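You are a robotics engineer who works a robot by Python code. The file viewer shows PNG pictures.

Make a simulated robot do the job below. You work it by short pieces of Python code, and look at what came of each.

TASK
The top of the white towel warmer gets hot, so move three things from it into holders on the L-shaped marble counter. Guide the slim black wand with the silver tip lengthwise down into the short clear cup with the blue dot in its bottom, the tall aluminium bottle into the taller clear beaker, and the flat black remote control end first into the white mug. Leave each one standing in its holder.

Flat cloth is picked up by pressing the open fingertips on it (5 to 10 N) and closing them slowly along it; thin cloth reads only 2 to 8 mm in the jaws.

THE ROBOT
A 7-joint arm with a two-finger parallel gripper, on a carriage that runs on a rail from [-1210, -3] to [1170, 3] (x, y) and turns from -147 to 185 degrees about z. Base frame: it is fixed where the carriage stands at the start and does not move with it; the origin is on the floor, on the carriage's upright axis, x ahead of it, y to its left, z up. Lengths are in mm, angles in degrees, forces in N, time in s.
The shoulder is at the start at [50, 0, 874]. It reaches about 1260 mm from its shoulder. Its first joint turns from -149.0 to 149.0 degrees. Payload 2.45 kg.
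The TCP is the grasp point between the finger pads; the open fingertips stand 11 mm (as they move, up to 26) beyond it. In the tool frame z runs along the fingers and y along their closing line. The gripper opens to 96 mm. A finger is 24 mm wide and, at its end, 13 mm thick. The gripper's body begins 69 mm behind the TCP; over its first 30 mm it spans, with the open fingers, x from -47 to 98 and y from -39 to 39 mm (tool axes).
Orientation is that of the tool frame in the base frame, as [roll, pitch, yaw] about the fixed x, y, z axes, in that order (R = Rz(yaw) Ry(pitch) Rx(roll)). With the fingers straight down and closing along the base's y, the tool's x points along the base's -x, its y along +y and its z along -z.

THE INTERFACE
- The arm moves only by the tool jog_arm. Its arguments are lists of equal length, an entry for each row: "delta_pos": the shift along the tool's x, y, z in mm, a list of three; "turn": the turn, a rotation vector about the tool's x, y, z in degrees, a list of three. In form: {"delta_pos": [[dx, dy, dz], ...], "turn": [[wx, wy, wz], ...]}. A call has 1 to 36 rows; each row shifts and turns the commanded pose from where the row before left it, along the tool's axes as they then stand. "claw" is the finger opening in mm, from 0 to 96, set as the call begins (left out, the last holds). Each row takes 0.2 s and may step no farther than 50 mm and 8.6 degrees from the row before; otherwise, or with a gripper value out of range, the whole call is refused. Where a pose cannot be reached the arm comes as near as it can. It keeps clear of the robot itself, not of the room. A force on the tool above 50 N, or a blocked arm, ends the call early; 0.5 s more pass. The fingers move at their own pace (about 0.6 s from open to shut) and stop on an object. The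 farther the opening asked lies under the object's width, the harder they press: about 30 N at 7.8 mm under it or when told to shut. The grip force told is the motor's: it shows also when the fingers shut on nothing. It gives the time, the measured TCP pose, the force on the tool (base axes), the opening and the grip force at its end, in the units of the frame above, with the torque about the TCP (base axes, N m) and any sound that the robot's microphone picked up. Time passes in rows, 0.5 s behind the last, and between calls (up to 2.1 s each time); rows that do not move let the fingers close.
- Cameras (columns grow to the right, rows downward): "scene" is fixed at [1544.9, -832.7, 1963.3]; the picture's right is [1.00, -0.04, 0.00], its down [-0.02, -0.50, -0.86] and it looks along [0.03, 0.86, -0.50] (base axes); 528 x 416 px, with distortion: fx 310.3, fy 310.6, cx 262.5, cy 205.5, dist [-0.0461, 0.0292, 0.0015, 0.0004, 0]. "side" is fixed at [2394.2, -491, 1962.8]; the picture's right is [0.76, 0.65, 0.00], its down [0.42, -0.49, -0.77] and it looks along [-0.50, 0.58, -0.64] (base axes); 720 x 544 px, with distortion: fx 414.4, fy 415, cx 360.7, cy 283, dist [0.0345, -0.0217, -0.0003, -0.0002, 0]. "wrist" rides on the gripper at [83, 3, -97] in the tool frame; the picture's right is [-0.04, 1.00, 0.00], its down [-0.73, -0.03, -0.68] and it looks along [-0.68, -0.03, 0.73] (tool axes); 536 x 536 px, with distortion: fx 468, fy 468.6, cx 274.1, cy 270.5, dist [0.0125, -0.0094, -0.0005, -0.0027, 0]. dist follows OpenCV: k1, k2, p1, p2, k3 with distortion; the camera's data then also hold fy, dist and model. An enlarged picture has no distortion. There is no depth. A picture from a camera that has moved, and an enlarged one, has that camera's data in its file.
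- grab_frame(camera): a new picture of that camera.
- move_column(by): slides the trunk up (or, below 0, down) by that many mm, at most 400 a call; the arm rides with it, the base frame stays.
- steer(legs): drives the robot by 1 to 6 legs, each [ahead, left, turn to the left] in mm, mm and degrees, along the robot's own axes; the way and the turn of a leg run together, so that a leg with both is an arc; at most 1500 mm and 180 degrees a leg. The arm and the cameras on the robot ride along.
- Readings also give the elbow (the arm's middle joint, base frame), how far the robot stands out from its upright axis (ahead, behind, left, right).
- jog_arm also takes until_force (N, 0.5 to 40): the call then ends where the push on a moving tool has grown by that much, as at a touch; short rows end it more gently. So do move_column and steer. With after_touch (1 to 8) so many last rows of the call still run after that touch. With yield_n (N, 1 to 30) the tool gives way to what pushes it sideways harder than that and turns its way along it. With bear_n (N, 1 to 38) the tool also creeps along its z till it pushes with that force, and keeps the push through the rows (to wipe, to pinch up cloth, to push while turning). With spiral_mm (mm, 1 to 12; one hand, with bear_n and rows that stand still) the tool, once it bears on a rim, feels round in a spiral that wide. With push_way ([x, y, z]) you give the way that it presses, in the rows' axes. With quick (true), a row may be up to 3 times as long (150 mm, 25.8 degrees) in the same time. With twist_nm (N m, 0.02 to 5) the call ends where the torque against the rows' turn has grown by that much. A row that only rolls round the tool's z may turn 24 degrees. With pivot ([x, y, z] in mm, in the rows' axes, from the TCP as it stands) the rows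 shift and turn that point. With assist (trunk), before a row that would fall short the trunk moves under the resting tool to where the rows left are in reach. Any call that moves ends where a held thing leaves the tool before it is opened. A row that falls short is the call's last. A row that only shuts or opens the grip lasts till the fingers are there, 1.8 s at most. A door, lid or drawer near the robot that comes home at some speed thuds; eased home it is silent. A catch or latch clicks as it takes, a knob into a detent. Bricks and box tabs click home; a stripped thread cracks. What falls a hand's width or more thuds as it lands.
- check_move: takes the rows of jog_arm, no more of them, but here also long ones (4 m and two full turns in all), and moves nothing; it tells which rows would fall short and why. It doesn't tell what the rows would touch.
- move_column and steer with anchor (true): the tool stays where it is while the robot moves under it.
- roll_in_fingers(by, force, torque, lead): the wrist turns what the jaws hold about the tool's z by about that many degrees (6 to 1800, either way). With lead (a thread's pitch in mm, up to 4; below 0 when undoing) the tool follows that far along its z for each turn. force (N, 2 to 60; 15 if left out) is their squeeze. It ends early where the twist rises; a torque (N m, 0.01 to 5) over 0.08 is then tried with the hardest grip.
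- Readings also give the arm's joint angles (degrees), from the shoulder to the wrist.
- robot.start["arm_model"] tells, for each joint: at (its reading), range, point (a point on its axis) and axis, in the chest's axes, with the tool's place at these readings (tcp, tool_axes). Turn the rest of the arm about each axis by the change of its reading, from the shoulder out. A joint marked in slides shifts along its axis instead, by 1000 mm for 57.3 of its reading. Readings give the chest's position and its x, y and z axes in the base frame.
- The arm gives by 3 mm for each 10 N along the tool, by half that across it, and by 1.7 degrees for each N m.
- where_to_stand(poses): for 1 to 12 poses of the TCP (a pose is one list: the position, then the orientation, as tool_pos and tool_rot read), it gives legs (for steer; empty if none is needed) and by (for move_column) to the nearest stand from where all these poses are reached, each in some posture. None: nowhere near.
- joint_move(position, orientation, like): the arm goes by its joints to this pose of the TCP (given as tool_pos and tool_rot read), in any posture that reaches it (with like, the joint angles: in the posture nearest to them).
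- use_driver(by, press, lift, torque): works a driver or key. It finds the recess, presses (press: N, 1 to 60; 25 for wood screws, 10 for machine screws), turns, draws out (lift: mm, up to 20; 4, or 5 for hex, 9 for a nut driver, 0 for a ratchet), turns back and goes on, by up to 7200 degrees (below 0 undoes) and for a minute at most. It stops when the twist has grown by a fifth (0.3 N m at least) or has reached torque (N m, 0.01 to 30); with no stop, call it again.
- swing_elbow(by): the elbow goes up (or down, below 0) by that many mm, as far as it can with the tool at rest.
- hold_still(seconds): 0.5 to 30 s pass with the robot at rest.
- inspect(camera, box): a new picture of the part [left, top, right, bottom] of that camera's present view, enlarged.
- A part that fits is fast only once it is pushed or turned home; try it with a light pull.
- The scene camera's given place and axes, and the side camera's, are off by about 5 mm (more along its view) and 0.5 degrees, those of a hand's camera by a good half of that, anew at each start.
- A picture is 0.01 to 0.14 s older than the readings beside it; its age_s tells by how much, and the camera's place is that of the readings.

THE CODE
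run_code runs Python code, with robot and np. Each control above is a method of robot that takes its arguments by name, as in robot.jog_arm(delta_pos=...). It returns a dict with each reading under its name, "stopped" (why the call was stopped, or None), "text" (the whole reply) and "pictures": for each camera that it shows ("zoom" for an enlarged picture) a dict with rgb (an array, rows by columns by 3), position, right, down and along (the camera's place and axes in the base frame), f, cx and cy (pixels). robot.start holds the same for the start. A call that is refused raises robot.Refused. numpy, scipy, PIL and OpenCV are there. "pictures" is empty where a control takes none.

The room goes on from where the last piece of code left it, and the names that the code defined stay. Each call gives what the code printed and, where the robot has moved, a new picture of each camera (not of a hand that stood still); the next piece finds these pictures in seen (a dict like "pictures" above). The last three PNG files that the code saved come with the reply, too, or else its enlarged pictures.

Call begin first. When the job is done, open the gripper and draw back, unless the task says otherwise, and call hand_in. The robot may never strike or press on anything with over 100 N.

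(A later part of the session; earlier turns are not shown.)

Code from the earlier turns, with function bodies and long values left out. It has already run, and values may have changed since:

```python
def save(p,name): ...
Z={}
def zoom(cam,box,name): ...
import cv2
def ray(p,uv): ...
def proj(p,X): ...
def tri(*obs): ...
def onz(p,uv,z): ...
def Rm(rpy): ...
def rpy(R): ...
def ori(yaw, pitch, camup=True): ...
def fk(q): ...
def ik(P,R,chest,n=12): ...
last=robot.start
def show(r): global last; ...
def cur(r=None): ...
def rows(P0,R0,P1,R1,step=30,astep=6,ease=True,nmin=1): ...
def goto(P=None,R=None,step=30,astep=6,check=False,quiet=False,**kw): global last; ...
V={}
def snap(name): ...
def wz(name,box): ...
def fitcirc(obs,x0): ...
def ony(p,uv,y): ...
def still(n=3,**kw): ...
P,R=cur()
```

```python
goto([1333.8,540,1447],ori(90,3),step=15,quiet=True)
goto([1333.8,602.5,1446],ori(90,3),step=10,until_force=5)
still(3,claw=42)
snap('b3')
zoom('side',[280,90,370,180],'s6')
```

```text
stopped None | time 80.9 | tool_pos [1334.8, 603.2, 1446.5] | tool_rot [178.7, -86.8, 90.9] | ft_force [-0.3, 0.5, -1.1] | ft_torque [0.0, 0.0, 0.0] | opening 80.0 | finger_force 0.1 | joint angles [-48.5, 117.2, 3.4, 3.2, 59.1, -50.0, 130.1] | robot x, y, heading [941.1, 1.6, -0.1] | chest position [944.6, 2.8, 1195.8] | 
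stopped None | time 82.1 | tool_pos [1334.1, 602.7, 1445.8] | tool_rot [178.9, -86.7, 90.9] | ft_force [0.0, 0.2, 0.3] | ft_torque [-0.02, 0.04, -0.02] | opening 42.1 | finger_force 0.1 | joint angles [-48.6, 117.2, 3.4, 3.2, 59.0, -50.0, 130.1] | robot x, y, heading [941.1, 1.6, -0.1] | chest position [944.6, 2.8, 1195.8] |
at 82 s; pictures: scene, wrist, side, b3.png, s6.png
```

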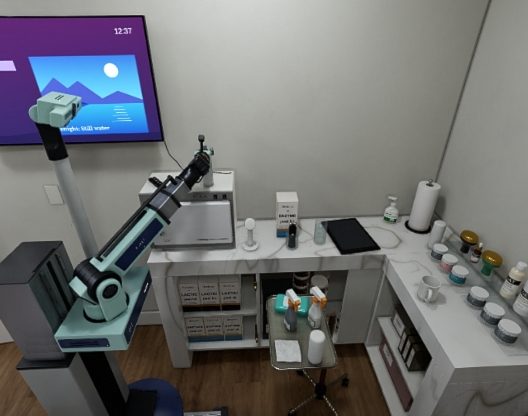

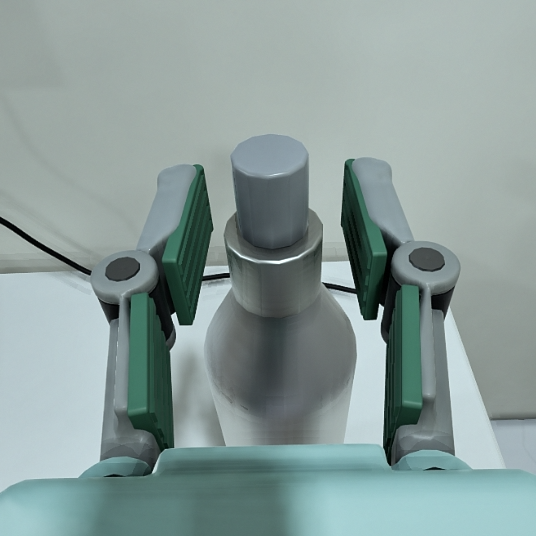

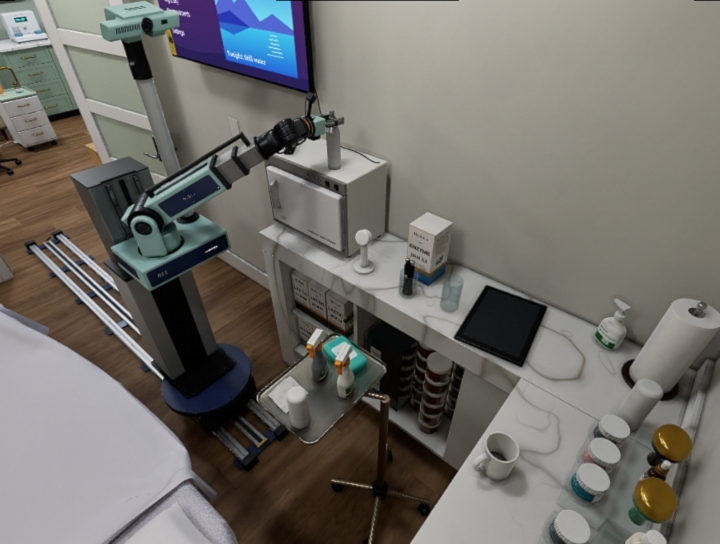

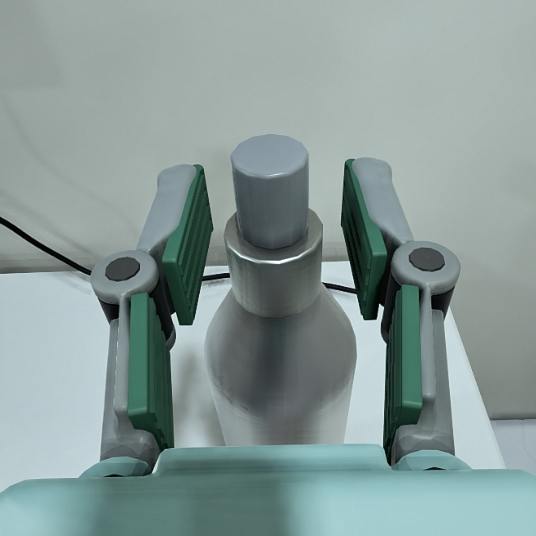

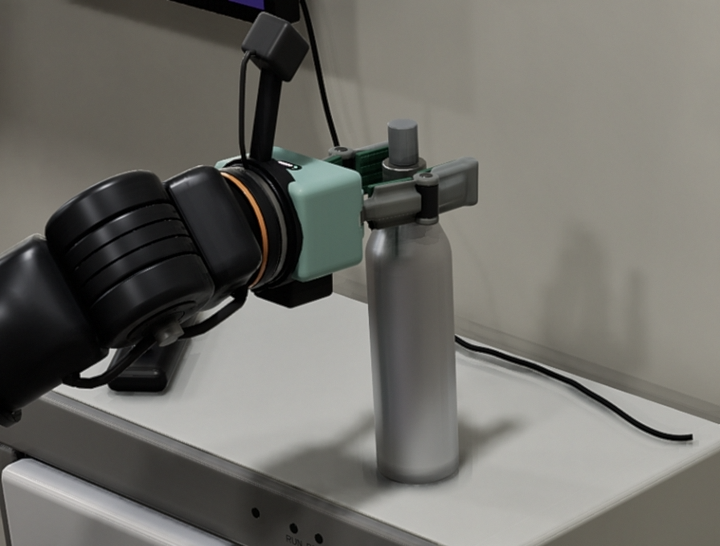

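```python
show(robot.jog_arm(delta_pos=[[0,-0.3,-3],[0,0,0],[0,0,0]],turn=[[0,0,0]]*3,claw=33))
still(4,claw=15)
G1=cur();snap('b4')
P,R=cur()
goto(P+[0,0,25],step=6)
still(3)
zoom('side',[280,90,370,180],'s6')
```

```text
stopped None | time 82.8 | tool_pos [1334.3, 599.5, 1446.3] | tool_rot [178.9, -86.6, 90.9] | ft_force [-0.3, -0.3, 0.1] | ft_torque [-0.01, -0.01, -0.01] | opening 32.9 | finger_force 0.1 | joint angles [-48.4, 117.3, 3.3, 3.1, 59.1, -50.2, 130.1] | robot x, y, heading [941.1, 1.6, -0.1] | chest position [944.6, 2.8, 1195.8] | 
stopped None | time 84.2 | tool_pos [1334.2, 599.4, 1446.4] | tool_rot [178.3, -86.8, 91.5] | ft_force [0.6, 0.4, -0.4] | ft_torque [-0.03, 0.02, 0.02] | opening 24.5 | finger_force 26.1 | joint angles [-48.4, 117.3, 3.3, 3.1, 59.1, -50.2, 130.1] | robot x, y, heading [941.1, 1.6, -0.1] | chest position [944.6, 2.7, 1195.8] | 
stopped None | time 86.4 | tool_pos [1333.7, 598.4, 1471.3] | tool_rot [178.9, -86.6, 90.7] | ft_force [0.2, 0.1, -0.4] | ft_torque [0.01, 0.02, -0.02] | opening 16.6 | finger_force 3.7 | joint angles [-48.4, 119.4, 3.7, 3.5, 57.6, -51.3, 132.5] | robot x, y, heading [941.1, 1.6, -0.1] | chest position [945.2, 3.0, 1196.5] | 
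stopped None | time 87.1 | tool_pos [1333.7, 599.0, 1471.9] | tool_rot [178.9, -86.6, 90.7] | ft_force [-0.2, -0.6, 0.4] | ft_torque [-0.01, -0.01, -0.02] | opening 16.6 | finger_force 3.9 | joint angles [-48.4, 119.5, 3.6, 3.4, 57.5, -51.3, 132.6] | robot x, y, heading [941.1, 1.6, -0.1] | chest position [945.1, 3.0, 1196.5] |
at 87 s; pictures: scene, wrist, side, b4.png, s6.png
```

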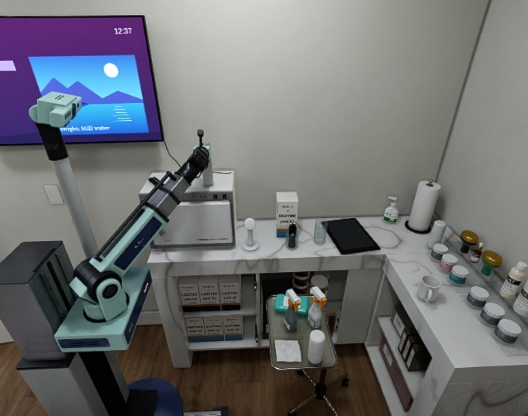

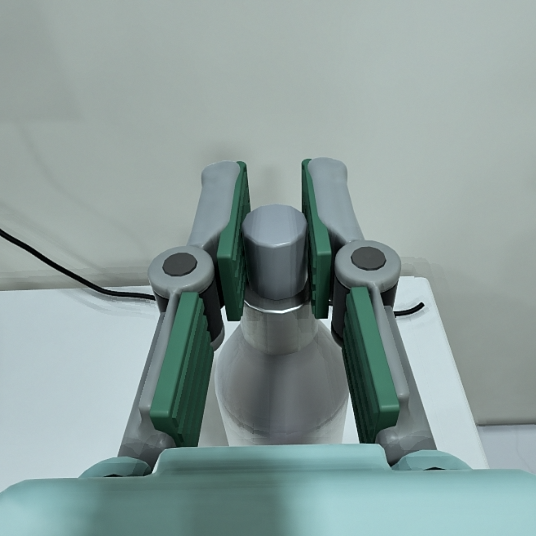

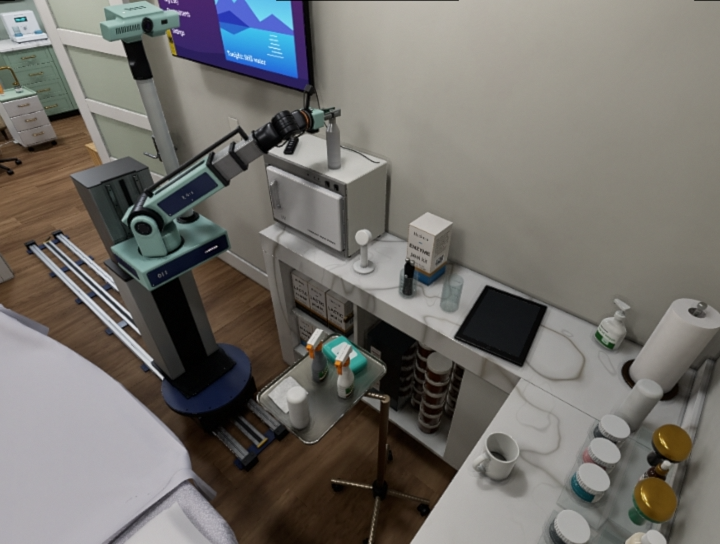

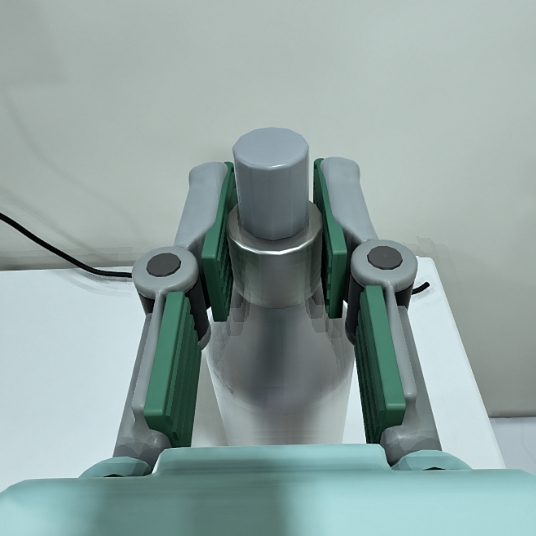

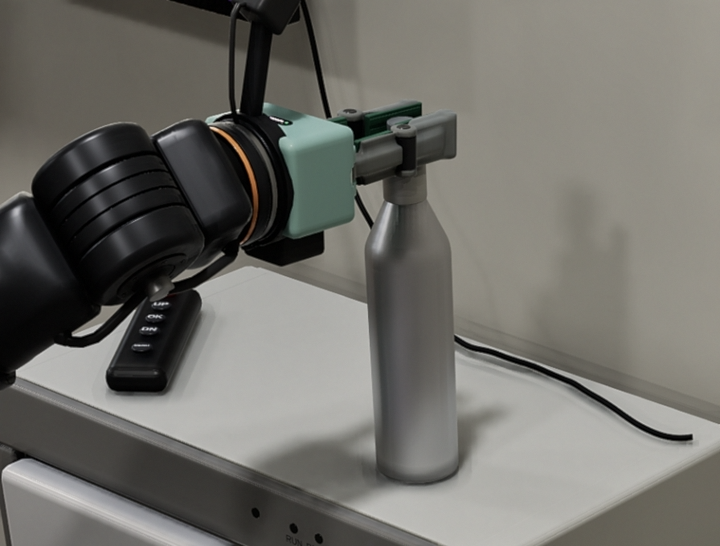

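```python
r=still(4,claw=45)
print(r['text'])
snap('b5')
zoom('side',[305,100,365,175],'s6')
```

```text
stopped None | time 89.2 | tool_pos [1333.7, 598.9, 1471.9] | tool_rot [178.8, -86.6, 90.7] | ft_force [0.9, 0.2, -0.7] | ft_torque [0.01, -0.02, -0.03] | opening 44.3 | finger_force 0.0 | joint angles [-48.4, 119.5, 3.6, 3.4, 57.5, -51.3, 132.6] | robot x, y, heading [941.1, 1.6, -0.1] | chest position [945.1, 2.9, 1196.5] | 
time: 89.2
tool_pos: [1333.7, 598.9, 1471.9]
tool_rot: [178.8, -86.6, 90.7]
ft_force: [0.9, 0.2, -0.7]
mean force: [-0.02, 0.07, -0.59]
ft_torque: [0.01, -0.02, -0.03]
opening: 44.3
finger_force: 0.0
joint angles: [-48.4, 119.5, 3.6, 3.4, 57.5, -51.3, 132.6]
elbow: [1272.2, 318.0, 1432.1]
joints allow a turn about the tool's z of: [40.0, -300.0]
trunk travel left (down, up): [-701.0, 9.0]
robot x, y, heading: [941.1, 1.6, -0.1]
stands out: [440.0, 2365.0, 622.0, 219.0]
chest position: [945.1, 2.9, 1196.5]
chest axes: [[1.0, -0.0004, 0.0], [0.0004, 1.0, 0.0], [0.0, 0.0, 1.0]]
at 89 s; pictures: scene, wrist, side, b5.png, s6.png
```

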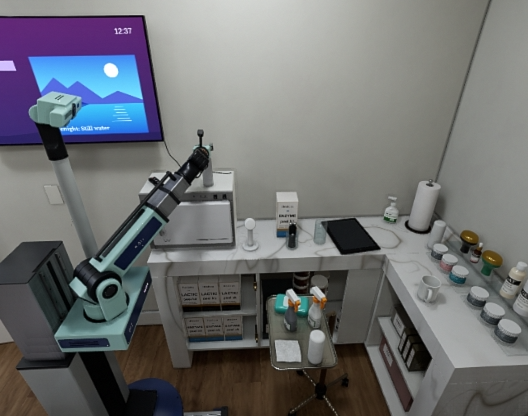

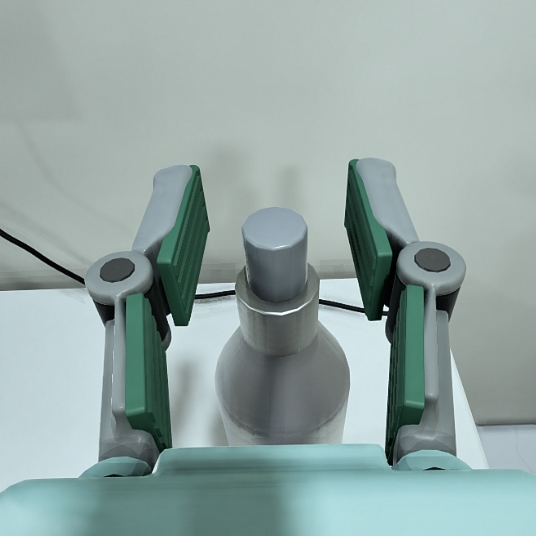

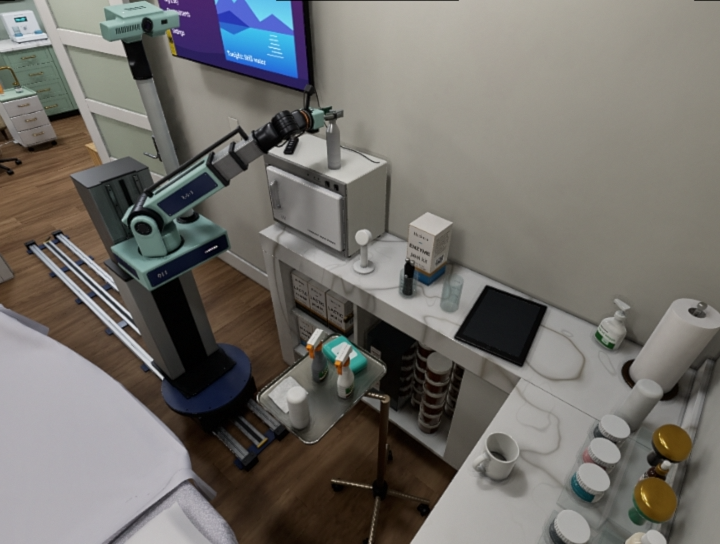

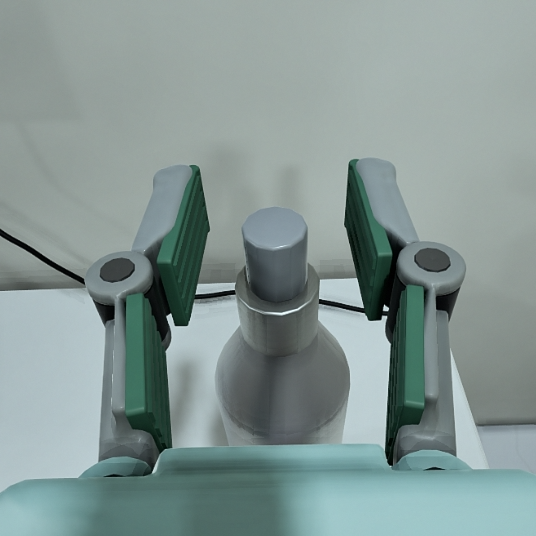

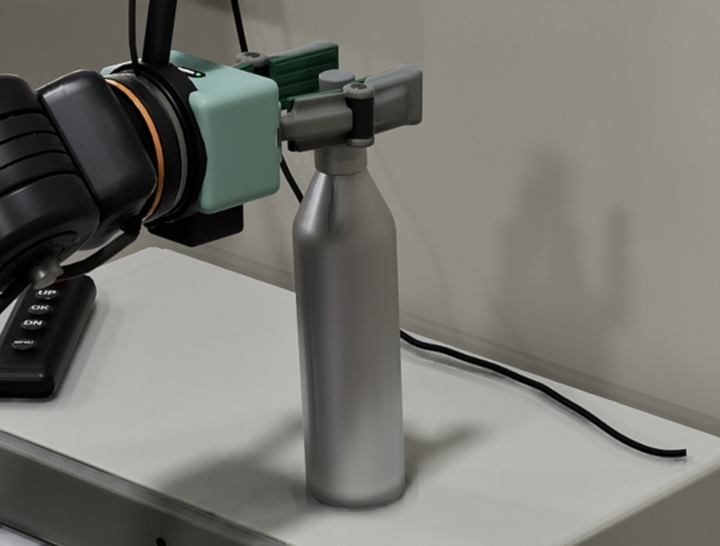

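```python
goto([1334,599.5,1444],G1[1],step=6,until_force=5)
def mf(r):
    return r.get('mean force',r['ft_force'])
def q(dp,n=3,**kw):
    global last
    P,R=cur()
    d=(R.T@np.array(dp,float)).tolist()
    r=robot.jog_arm(delta_pos=[d]+[[0,0,0]]*n,turn=[[0,0,0]]*(n+1),**kw);last=r
    print(r['stopped'],r['tool_pos'],'F',mf(r),'T',r['ft_torque'],'open',r['opening'],r['finger_force'])
    return r
q([0,0,0],claw=33)
q([0,0,0],claw=0)
G1=cur()
for i in range(4): q([0,0,1.2])
snap('b6');zoom('side',[305,100,365,175],'s6')
```

```text
stopped None | time 91.0 | tool_pos [1333.5, 598.6, 1443.4] | tool_rot [178.5, -86.9, 91.6] | ft_force [0.2, -0.1, 0.0] | ft_torque [0.01, 0.0, 0.0] | opening 44.3 | finger_force 0.1 | joint angles [-48.3, 117.0, 3.3, 3.1, 59.9, -50.5, 129.3] | robot x, y, heading [941.1, 1.6, -0.1] | chest position [945.0, 2.9, 1196.5] | 
None [1333.6, 598.6, 1443.4] F [0.19, 0.0, -0.05] T [-0.01, -0.03, 0.0] open 32.4 0.0
None [1333.5, 598.5, 1443.5] F [0.01, -0.17, 0.34] T [0.01, -0.03, 0.02] open 25.1 29.8
None [1333.6, 598.7, 1443.8] F [-0.11, -0.34, -1.86] T [0.02, -0.01, -0.02] open 25.1 29.9
None [1334.1, 599.8, 1445.4] F [0.08, -0.21, -2.36] T [0.02, -0.01, -0.02] open 25.1 30.0
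None [1333.5, 599.2, 1444.9] F [-0.32, 0.11, -2.74] T [-0.01, 0.01, -0.02] open 25.1 29.7
None [1334.1, 599.7, 1447.1] F [-0.1, 0.08, -2.75] T [-0.01, -0.01, -0.04] open 25.1 29.8
at 97 s; pictures: scene, wrist, side, b6.png, s6.png
```

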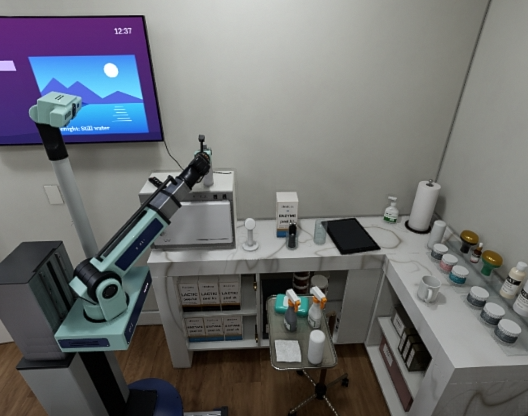

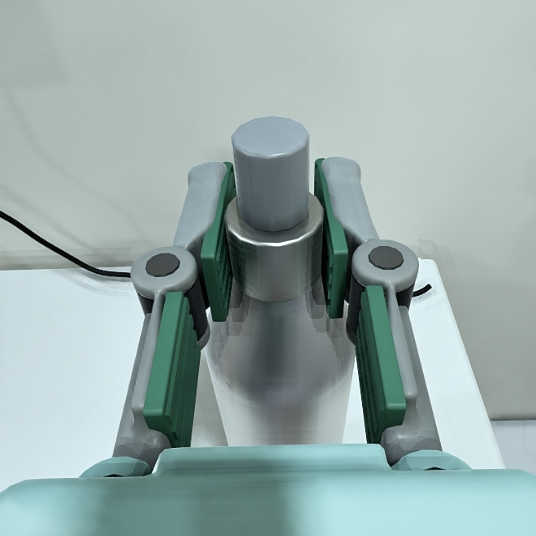

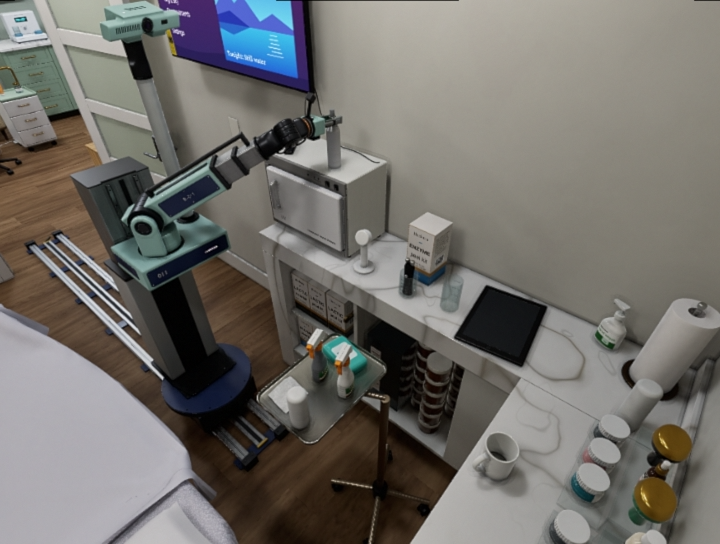

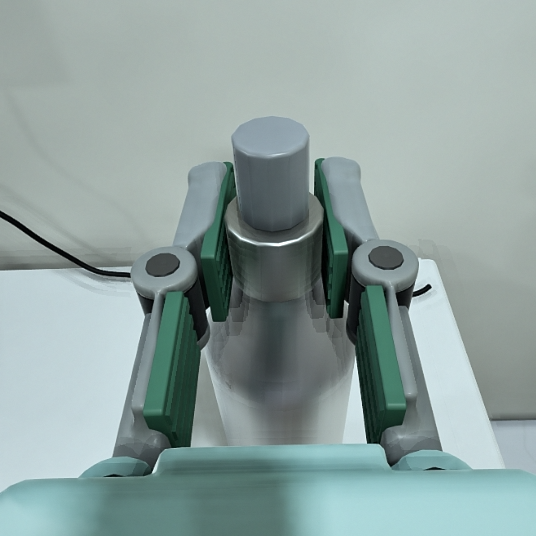

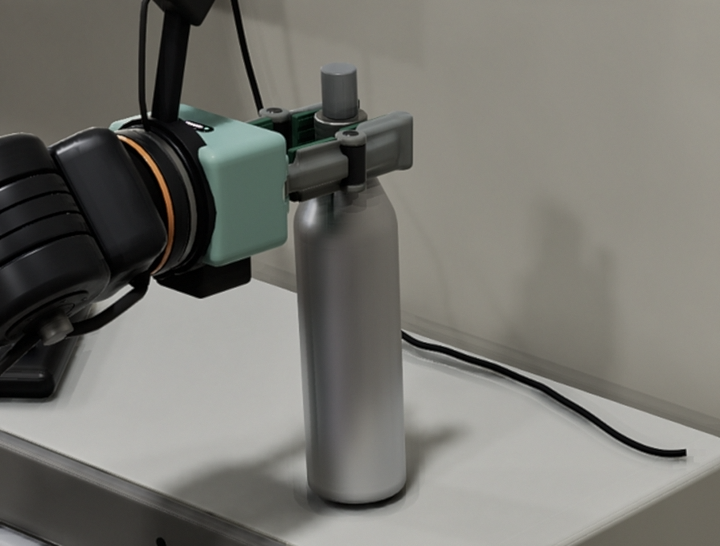

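```python
a=wz('t0',[210,100,340,230])
r=robot.hold_still(seconds=8);last=r;print(r['opening'],r['finger_force'],mf(r))
b=wz('t1',[210,100,340,230])
def shift(a,b,box=None):
    ga=cv2.cvtColor(np.asarray(a['rgb']).astype(np.uint8),cv2.COLOR_RGB2GRAY).astype(np.float32);gb=cv2.cvtColor(np.asarray(b['rgb']).astype(np.uint8),cv2.COLOR_RGB2GRAY).astype(np.float32)
    l,t,r_,bt=box
    m=cv2.matchTemplate(gb,ga[t:bt,l:r_],cv2.TM_CCOEFF_NORMED);_,mx,_,loc=cv2.minMaxLoc(m);return loc[0]-l,loc[1]-t,round(mx,3)
print(shift(a,b,(70,50,430,280)))
```

```text
25.1 30.3 [0.04, -0.05, -2.56]
(0, 0, 0.998)
at 105 s; pictures: scene, wrist, side, t0.png, t1.png
```

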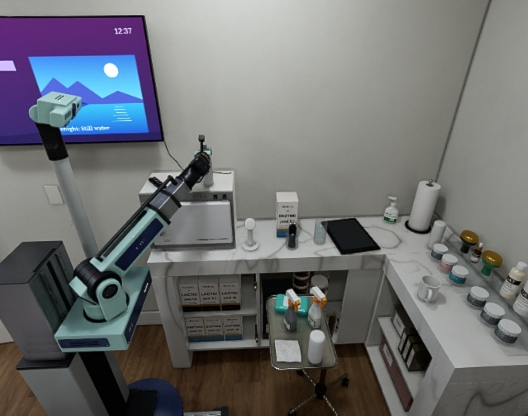

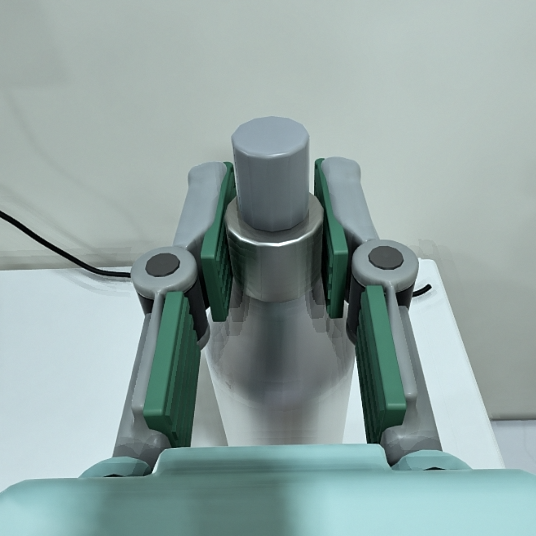

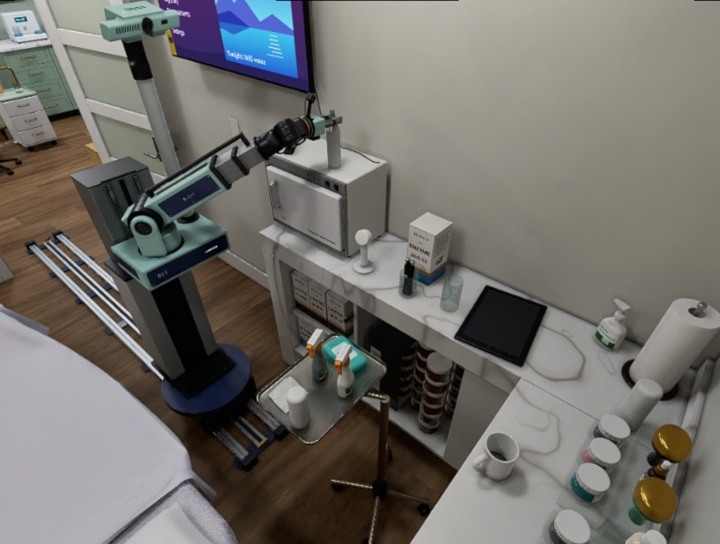

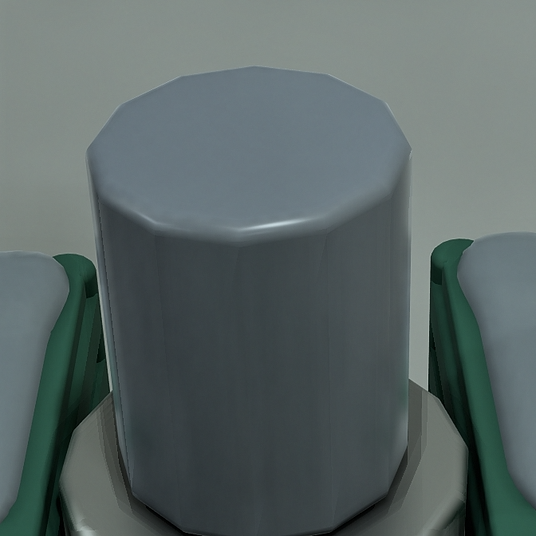

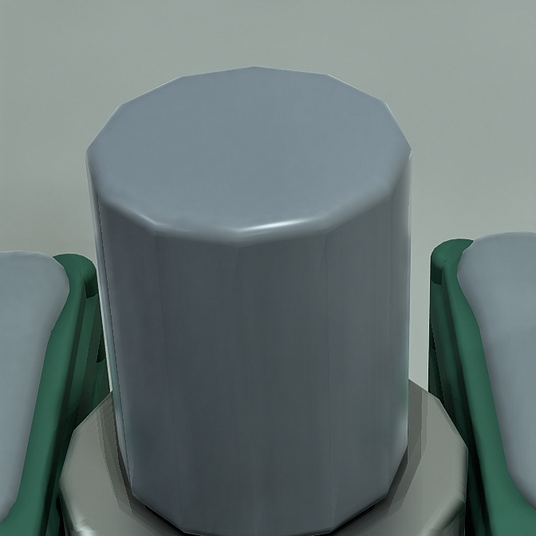

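```python
P,R=cur()
up=(R.T@np.array([0,0,12.])).tolist();dn=(-np.array(up)).tolist();z0=[0,0,0]
dp=[up,z0,dn,up,dn,z0,z0]
r=robot.jog_arm(delta_pos=dp,turn=[z0]*len(dp));last=r;print(r['stopped'],r['tool_pos'],r['opening'],r['finger_force'],mf(r))
b=wz('t1',[210,100,340,230]);print(shift(a,b,(70,50,430,280)))
```

```text
None [1332.8, 598.4, 1448.4] 25.1 30.0 [-0.07, 0.35, -2.68]
(0, 0, 0.997)
at 106 s; pictures: scene, wrist, side, t1.png
```

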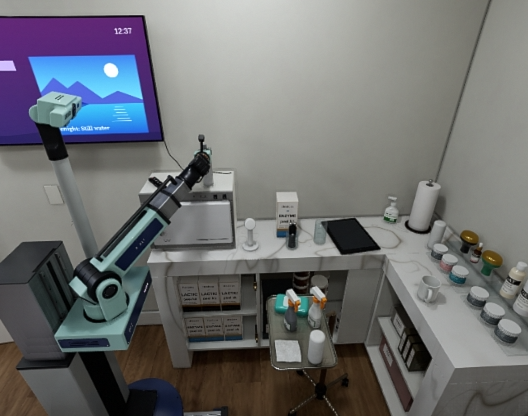

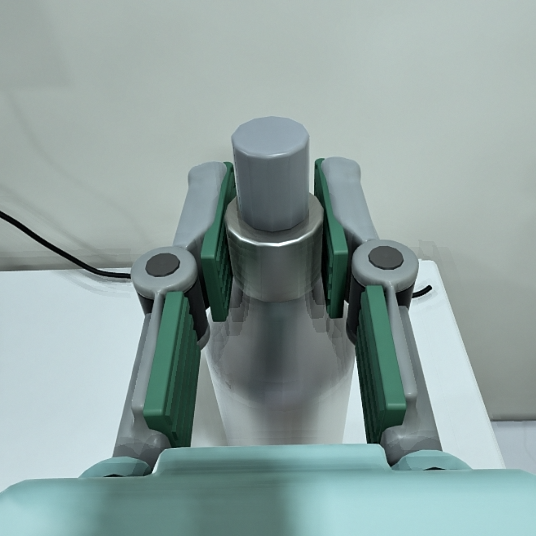

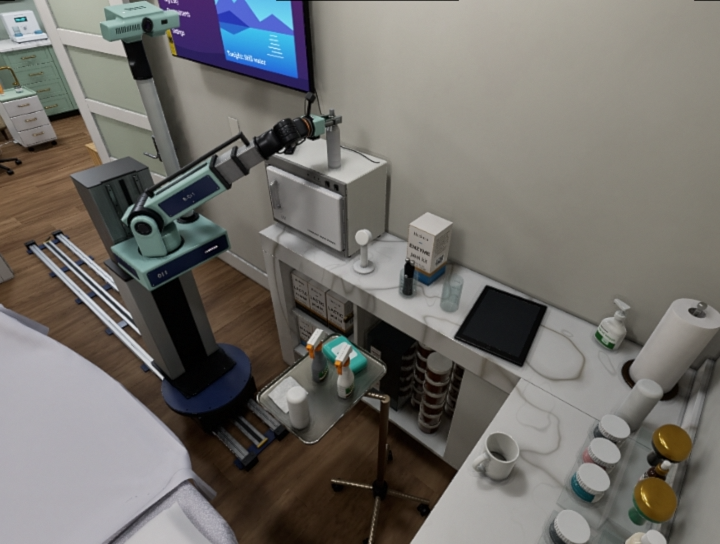

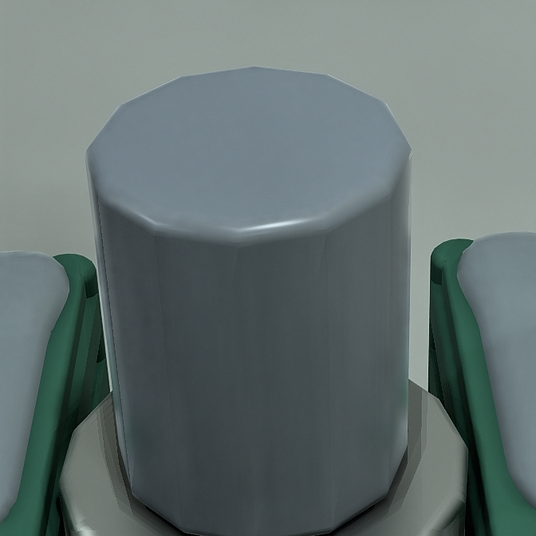

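```python
P,R=cur()
goto(P+[0,0,-8],step=1,until_force=3)
q([0,0,0],claw=36)
q([0,0,0],claw=70)
goto([1334,599.5,1409],G1[1],step=6,until_force=5)
q([0,0,0],claw=58)
q([0,0,0],claw=0)
snap('b7');zoom('side',[305,100,365,175],'s6')
```

```text
stopped stopped in row 9: the force on the tool changed by as much as was asked; the commanded pose now lies on the row's line, as far along as the tool got | time 108.6 | tool_pos [1334.7, 600.6, 1442.9] | tool_rot [178.0, -86.9, 92.2] | ft_force [0.0, 0.0, -0.6] | ft_torque [0.01, -0.01, 0.0] | opening 25.1 | finger_force 30.2 | joint angles [-48.3, 116.9, 3.3, 3.1, 60.0, -50.4, 129.2] | robot x, y, heading [941.2, 1.6, -0.1] | chest position [945.1, 2.9, 1196.5] | 
None [1332.1, 600.2, 1443.7] F [0.15, 0.09, 0.1] T [0.03, -0.01, -0.03] open 36.4 0.0
None [1332.1, 600.2, 1443.7] F [-0.12, 0.01, -0.07] T [0.02, -0.01, 0.02] open 70.5 0.1
stopped None | time 113.8 | tool_pos [1334.4, 599.0, 1408.6] | tool_rot [177.4, -86.9, 92.7] | ft_force [-0.5, -1.4, 0.6] | ft_torque [0.0, -0.01, 0.02] | opening 70.5 | finger_force 0.1 | joint angles [-48.1, 113.7, 2.9, 2.7, 62.5, -49.0, 125.4] | robot x, y, heading [941.1, 1.6, -0.1] | chest position [945.1, 2.9, 1196.5] | 
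None [1334.4, 599.0, 1408.6] F [-0.2, -0.08, -0.02] T [0.03, 0.0, -0.01] open 58.2 0.1
None [1334.0, 598.9, 1408.7] F [0.04, -0.09, 0.32] T [0.04, -0.02, 0.0] open 49.9 30.1
at 116 s; pictures: scene, wrist, side, b7.png, s6.png
```

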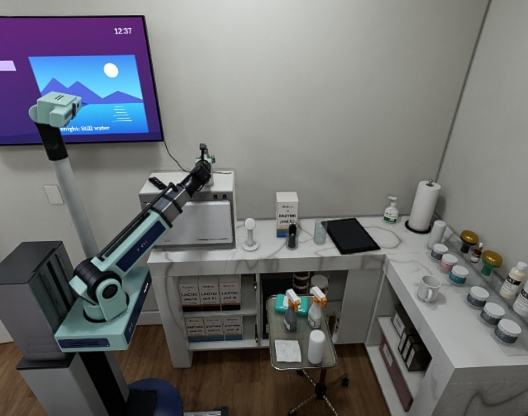

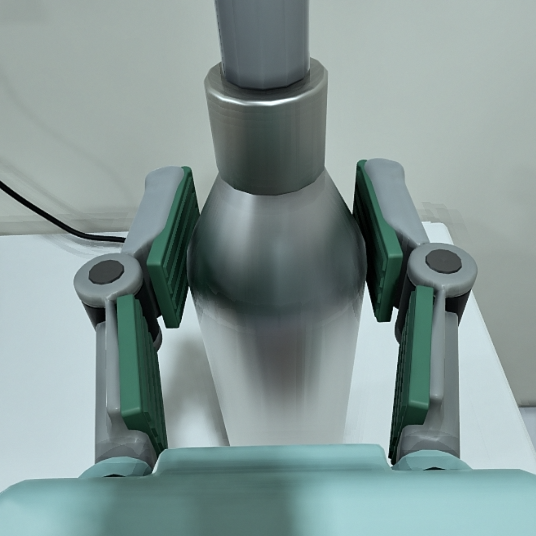

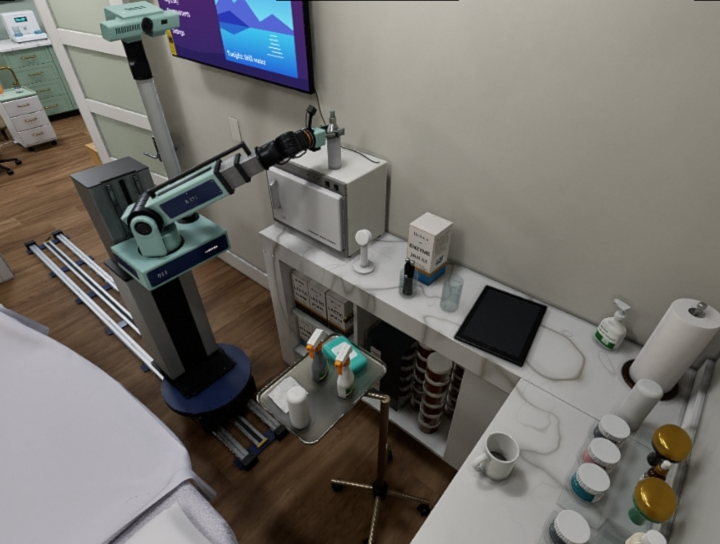

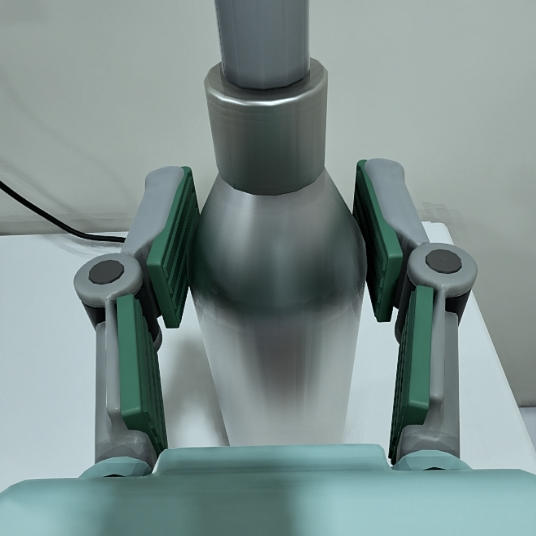

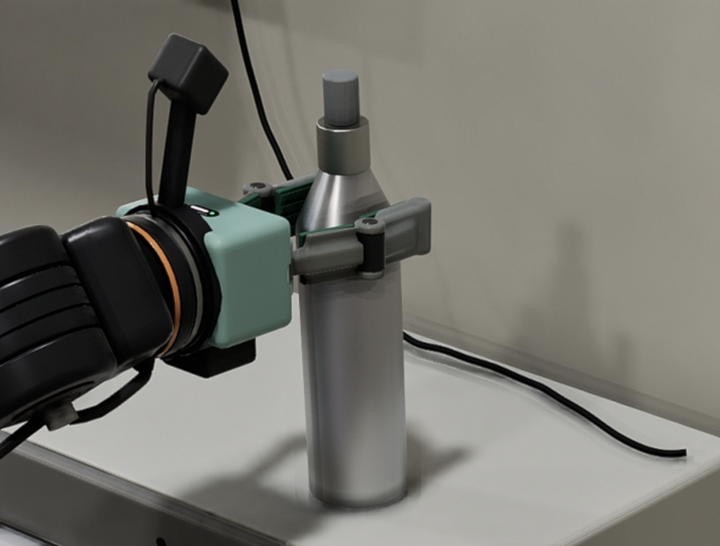

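```python
for i in range(4):
    r=q([0,0,-0.8],n=2)
    if mf(r)[2]>10: break
q([0,0,0],claw=58)
goto([1334,599.5,1396],G1[1],step=4,quiet=True)
q([0,0,0],claw=0)
q([0,0,0],claw=58)
goto([1334,599.5,1406],G1[1],step=4,quiet=True)
q([0,0,0],claw=0)
```

```text
None [1334.3, 598.8, 1408.7] F [-1.32, -0.09, 2.65] T [0.03, 0.08, 0.01] open 49.9 30.2
None [1334.0, 598.7, 1408.6] F [-1.31, 0.36, 4.23] T [-0.01, 0.0, 0.01] open 49.9 29.8
None [1334.0, 598.7, 1408.6] F [-0.93, 0.47, 5.63] T [-0.01, 0.0, 0.0] open 49.9 29.3
None [1334.0, 598.6, 1408.6] F [-0.1, 0.7, 8.86] T [-0.07, 0.0, 0.01] open 49.9 29.6
None [1334.0, 599.1, 1408.8] F [0.12, -0.09, 0.06] T [0.01, 0.0, -0.02] open 58.0 0.1
None [1335.1, 598.1, 1392.4] F [-0.22, -0.19, 0.13] T [-0.03, -0.04, 0.01] open 49.7 30.2
None [1335.1, 598.1, 1392.4] F [0.05, 0.0, 0.1] T [-0.03, 0.0, 0.0] open 57.8 0.1
None [1334.2, 601.5, 1405.6] F [-0.33, -0.17, -0.01] T [0.01, 0.2, 0.03] open 50.2 30.2
at 129 s; pictures: scene, wrist, side
```

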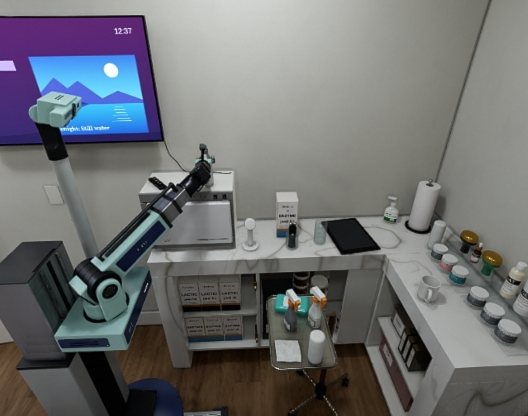

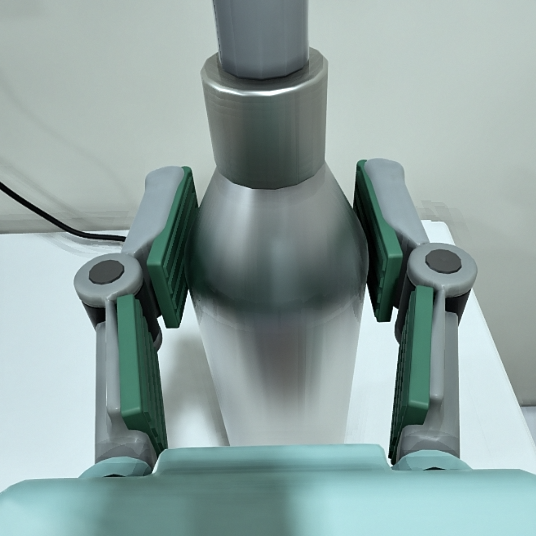

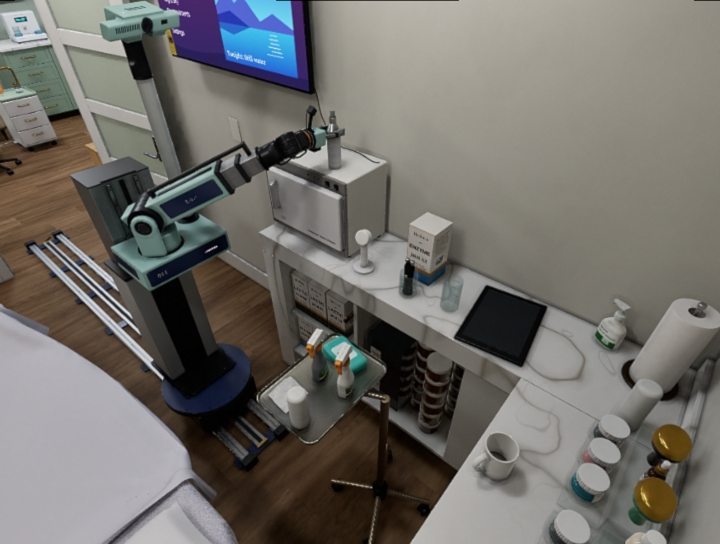

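```python
q([0,0,0],claw=58)
goto([1334,600,1408.3],ori(90,3),step=2)
print(np.round(cur()[1],3).tolist())
q([0,0,0],claw=0)
G1=cur();print(np.round(cur()[1],3).tolist())
a=wz('t0',[190,40,360,210])
goto(G1[0]+[0,0,6],step=2,quiet=True)
q([0,0,0])
b=wz('t1',[190,40,360,210]);print(shift(a,b,(60,60,440,480)))
goto(G1[0]+[0,0,25],step=8,quiet=True)
q([0,0,0])
b=wz('t1',[190,40,360,210]);print(shift(a,b,(60,60,440,480)))
zoom('side',[305,95,365,175],'s6')
```

```text
None [1334.5, 600.5, 1406.9] F [-0.19, 0.09, 0.11] T [0.0, -0.01, -0.01] open 58.1 0.1
stopped None | time 130.9 | tool_pos [1334.7, 600.6, 1407.8] | tool_rot [177.8, -86.8, 92.2] | ft_force [-0.7, -0.1, 0.0] | ft_torque [0.01, 0.01, 0.04] | opening 58.1 | finger_force 0.1 | joint angles [-48.3, 113.6, 2.9, 2.7, 62.3, -48.6, 125.5] | robot x, y, heading [941.1, 1.6, -0.1] | chest position [944.4, 1.8, 1195.4] | 
[[-0.002, 1.0, 0.0], [0.056, 0.0, 0.998], [0.998, 0.002, -0.056]]
None [1334.9, 600.5, 1408.0] F [0.15, -0.02, 0.24] T [0.03, 0.01, 0.03] open 50.3 30.8
[[-0.001, 1.0, 0.0], [0.054, 0.0, 0.999], [0.999, 0.001, -0.054]]
None [1333.9, 599.4, 1414.2] F [-0.16, -0.1, -2.21] T [0.02, -0.02, 0.03] open 50.3 29.8
(0, 0, 0.996)
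None [1334.5, 601.9, 1431.9] F [-0.38, -0.1, -2.32] T [0.0, 0.0, -0.01] open 50.3 30.1
(0, 0, 0.976)
at 137 s; pictures: scene, wrist, side, t0.png, t1.png, s6.png
```

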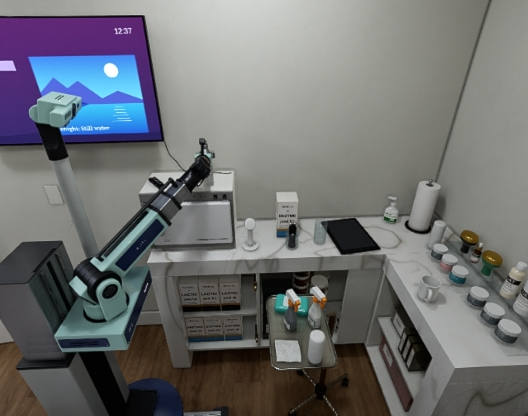

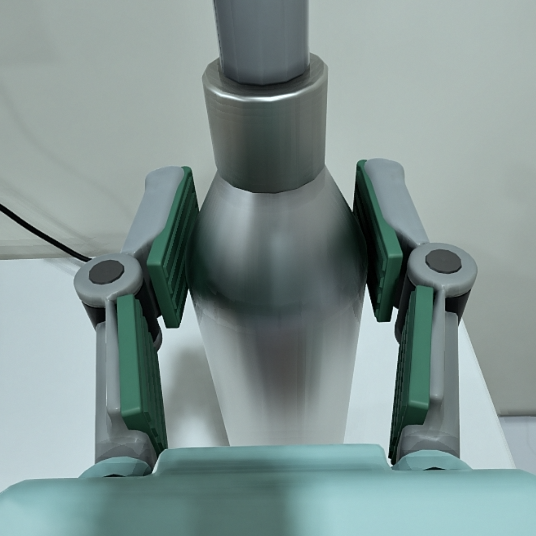

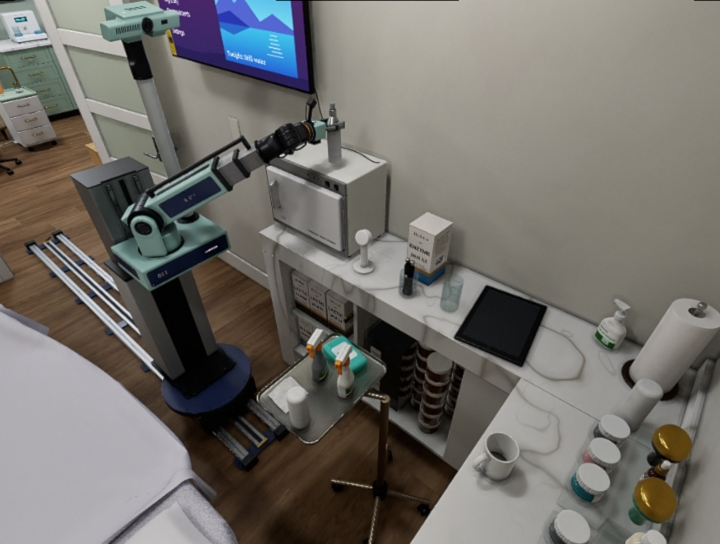

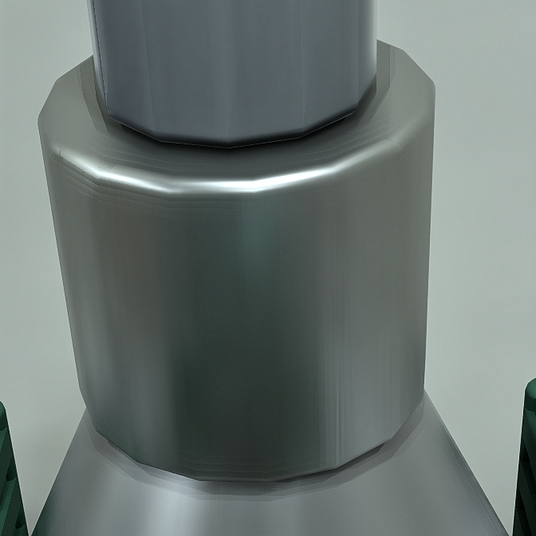

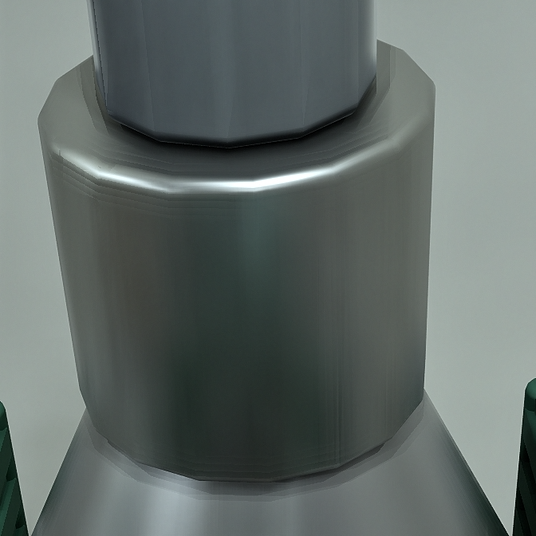

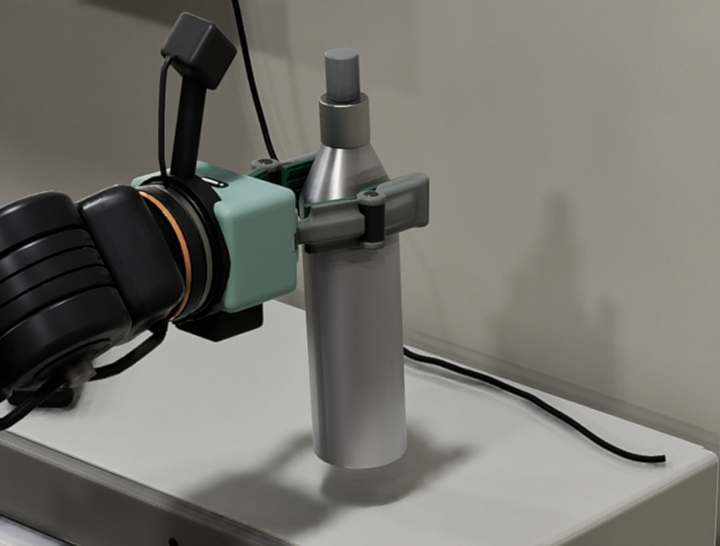

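```python
Rg=G1[1]
goto([1560,570,1435],Rg,step=14,quiet=True)
print(last['opening'],last['ft_force'])
goto([1928.6,559,1310],Rg,step=14,quiet=True)
goto([1928.6,559,1207],Rg,step=10)
b=wz('t1',[190,40,360,210]);print(shift(a,b,(60,60,440,480)))
zoom('side',[415,215,505,320],'s7');zoom('scene',[285,180,360,255],'c7')
```

```text
50.3 [-0.4, -0.3, -2.4]
stopped None | time 150.3 | tool_pos [1929.6, 559.4, 1206.4] | tool_rot [178.7, -87.0, 91.4] | ft_force [0.6, -0.3, -2.6] | ft_torque [-0.03, -0.01, 0.02] | opening 50.3 | finger_force 29.9 | joint angles [-20.0, 91.3, 15.4, 15.2, 86.2, -70.1, 92.5] | robot x, y, heading [941.1, 1.6, -0.1] | chest position [943.5, 2.6, 1196.1] | 
(0, 0, 0.83)
at 150 s; pictures: scene, wrist, side, t1.png, s7.png, c7.png
```

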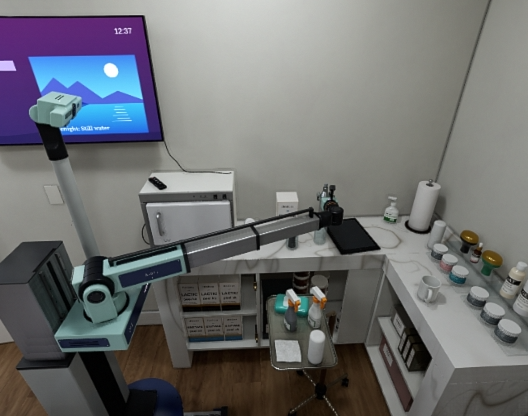

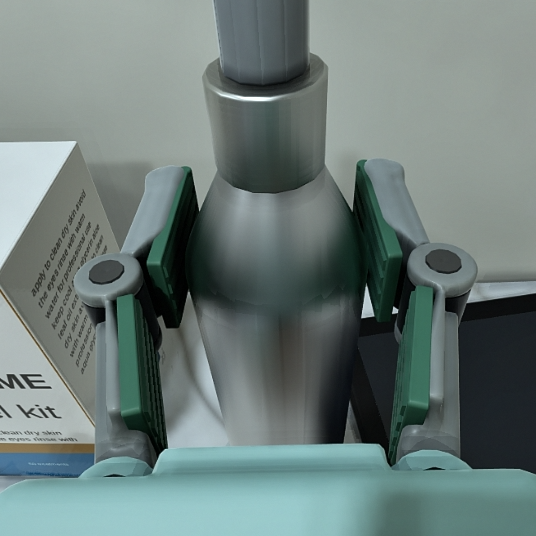

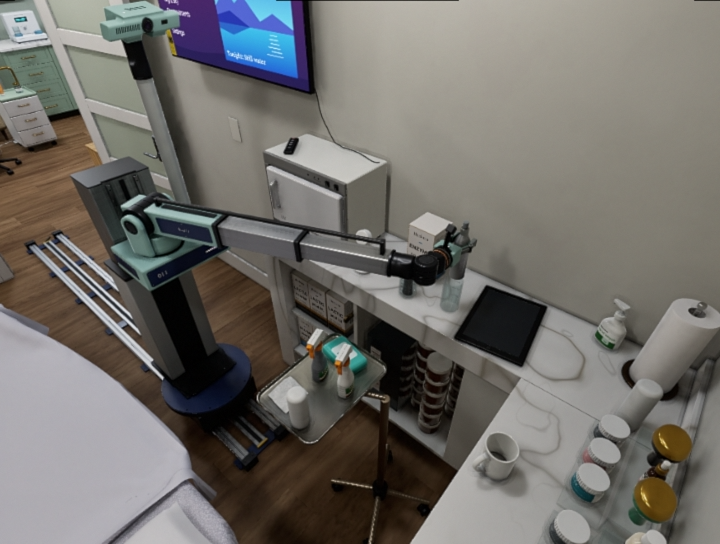

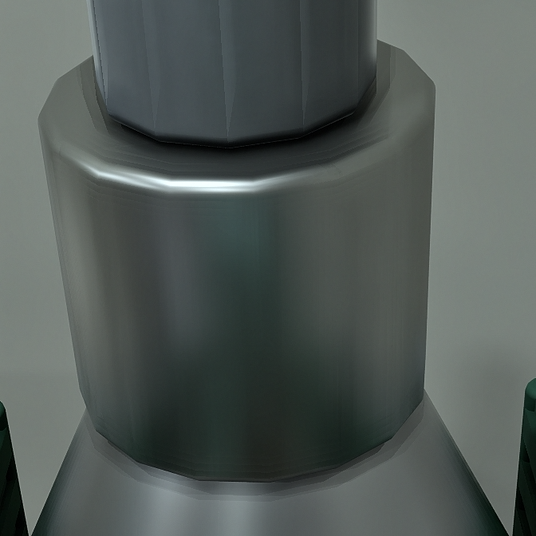

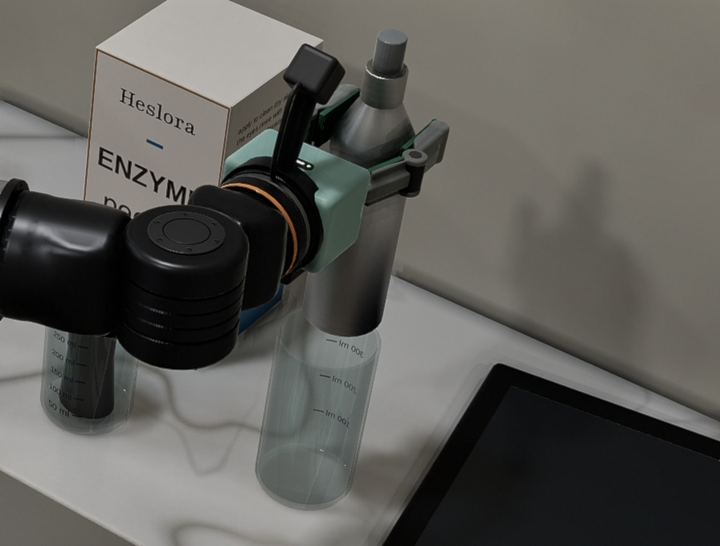

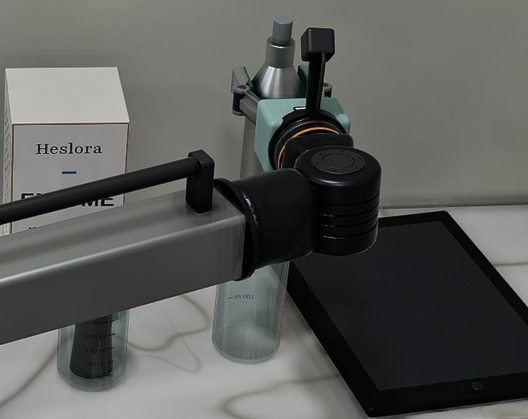

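```python
print('pump top',tri((Z['s7'],(392,36)),(Z['c7'],(283,20))))
print('beaker rim',tri((Z['s2'],(480,296)),(Z['c2'],(381,211))),'bot',tri((Z['s7'],(305,477)),(Z['c7'],(246,343))))
zoom('side',[430,255,480,315],'s8');zoom('scene',[300,180,345,250],'c8')
```

```text
pump top (array([1918.5,  556.5, 1280. ]), [3.4, 3.4])
beaker rim (array([1915.2,  555.7, 1046. ]), [4.8, 4.8]) bot (array([1917.2,  553.6,  921.5]), [4.0, 4.0])
at 150 s; pictures: s8.png, c8.png
```

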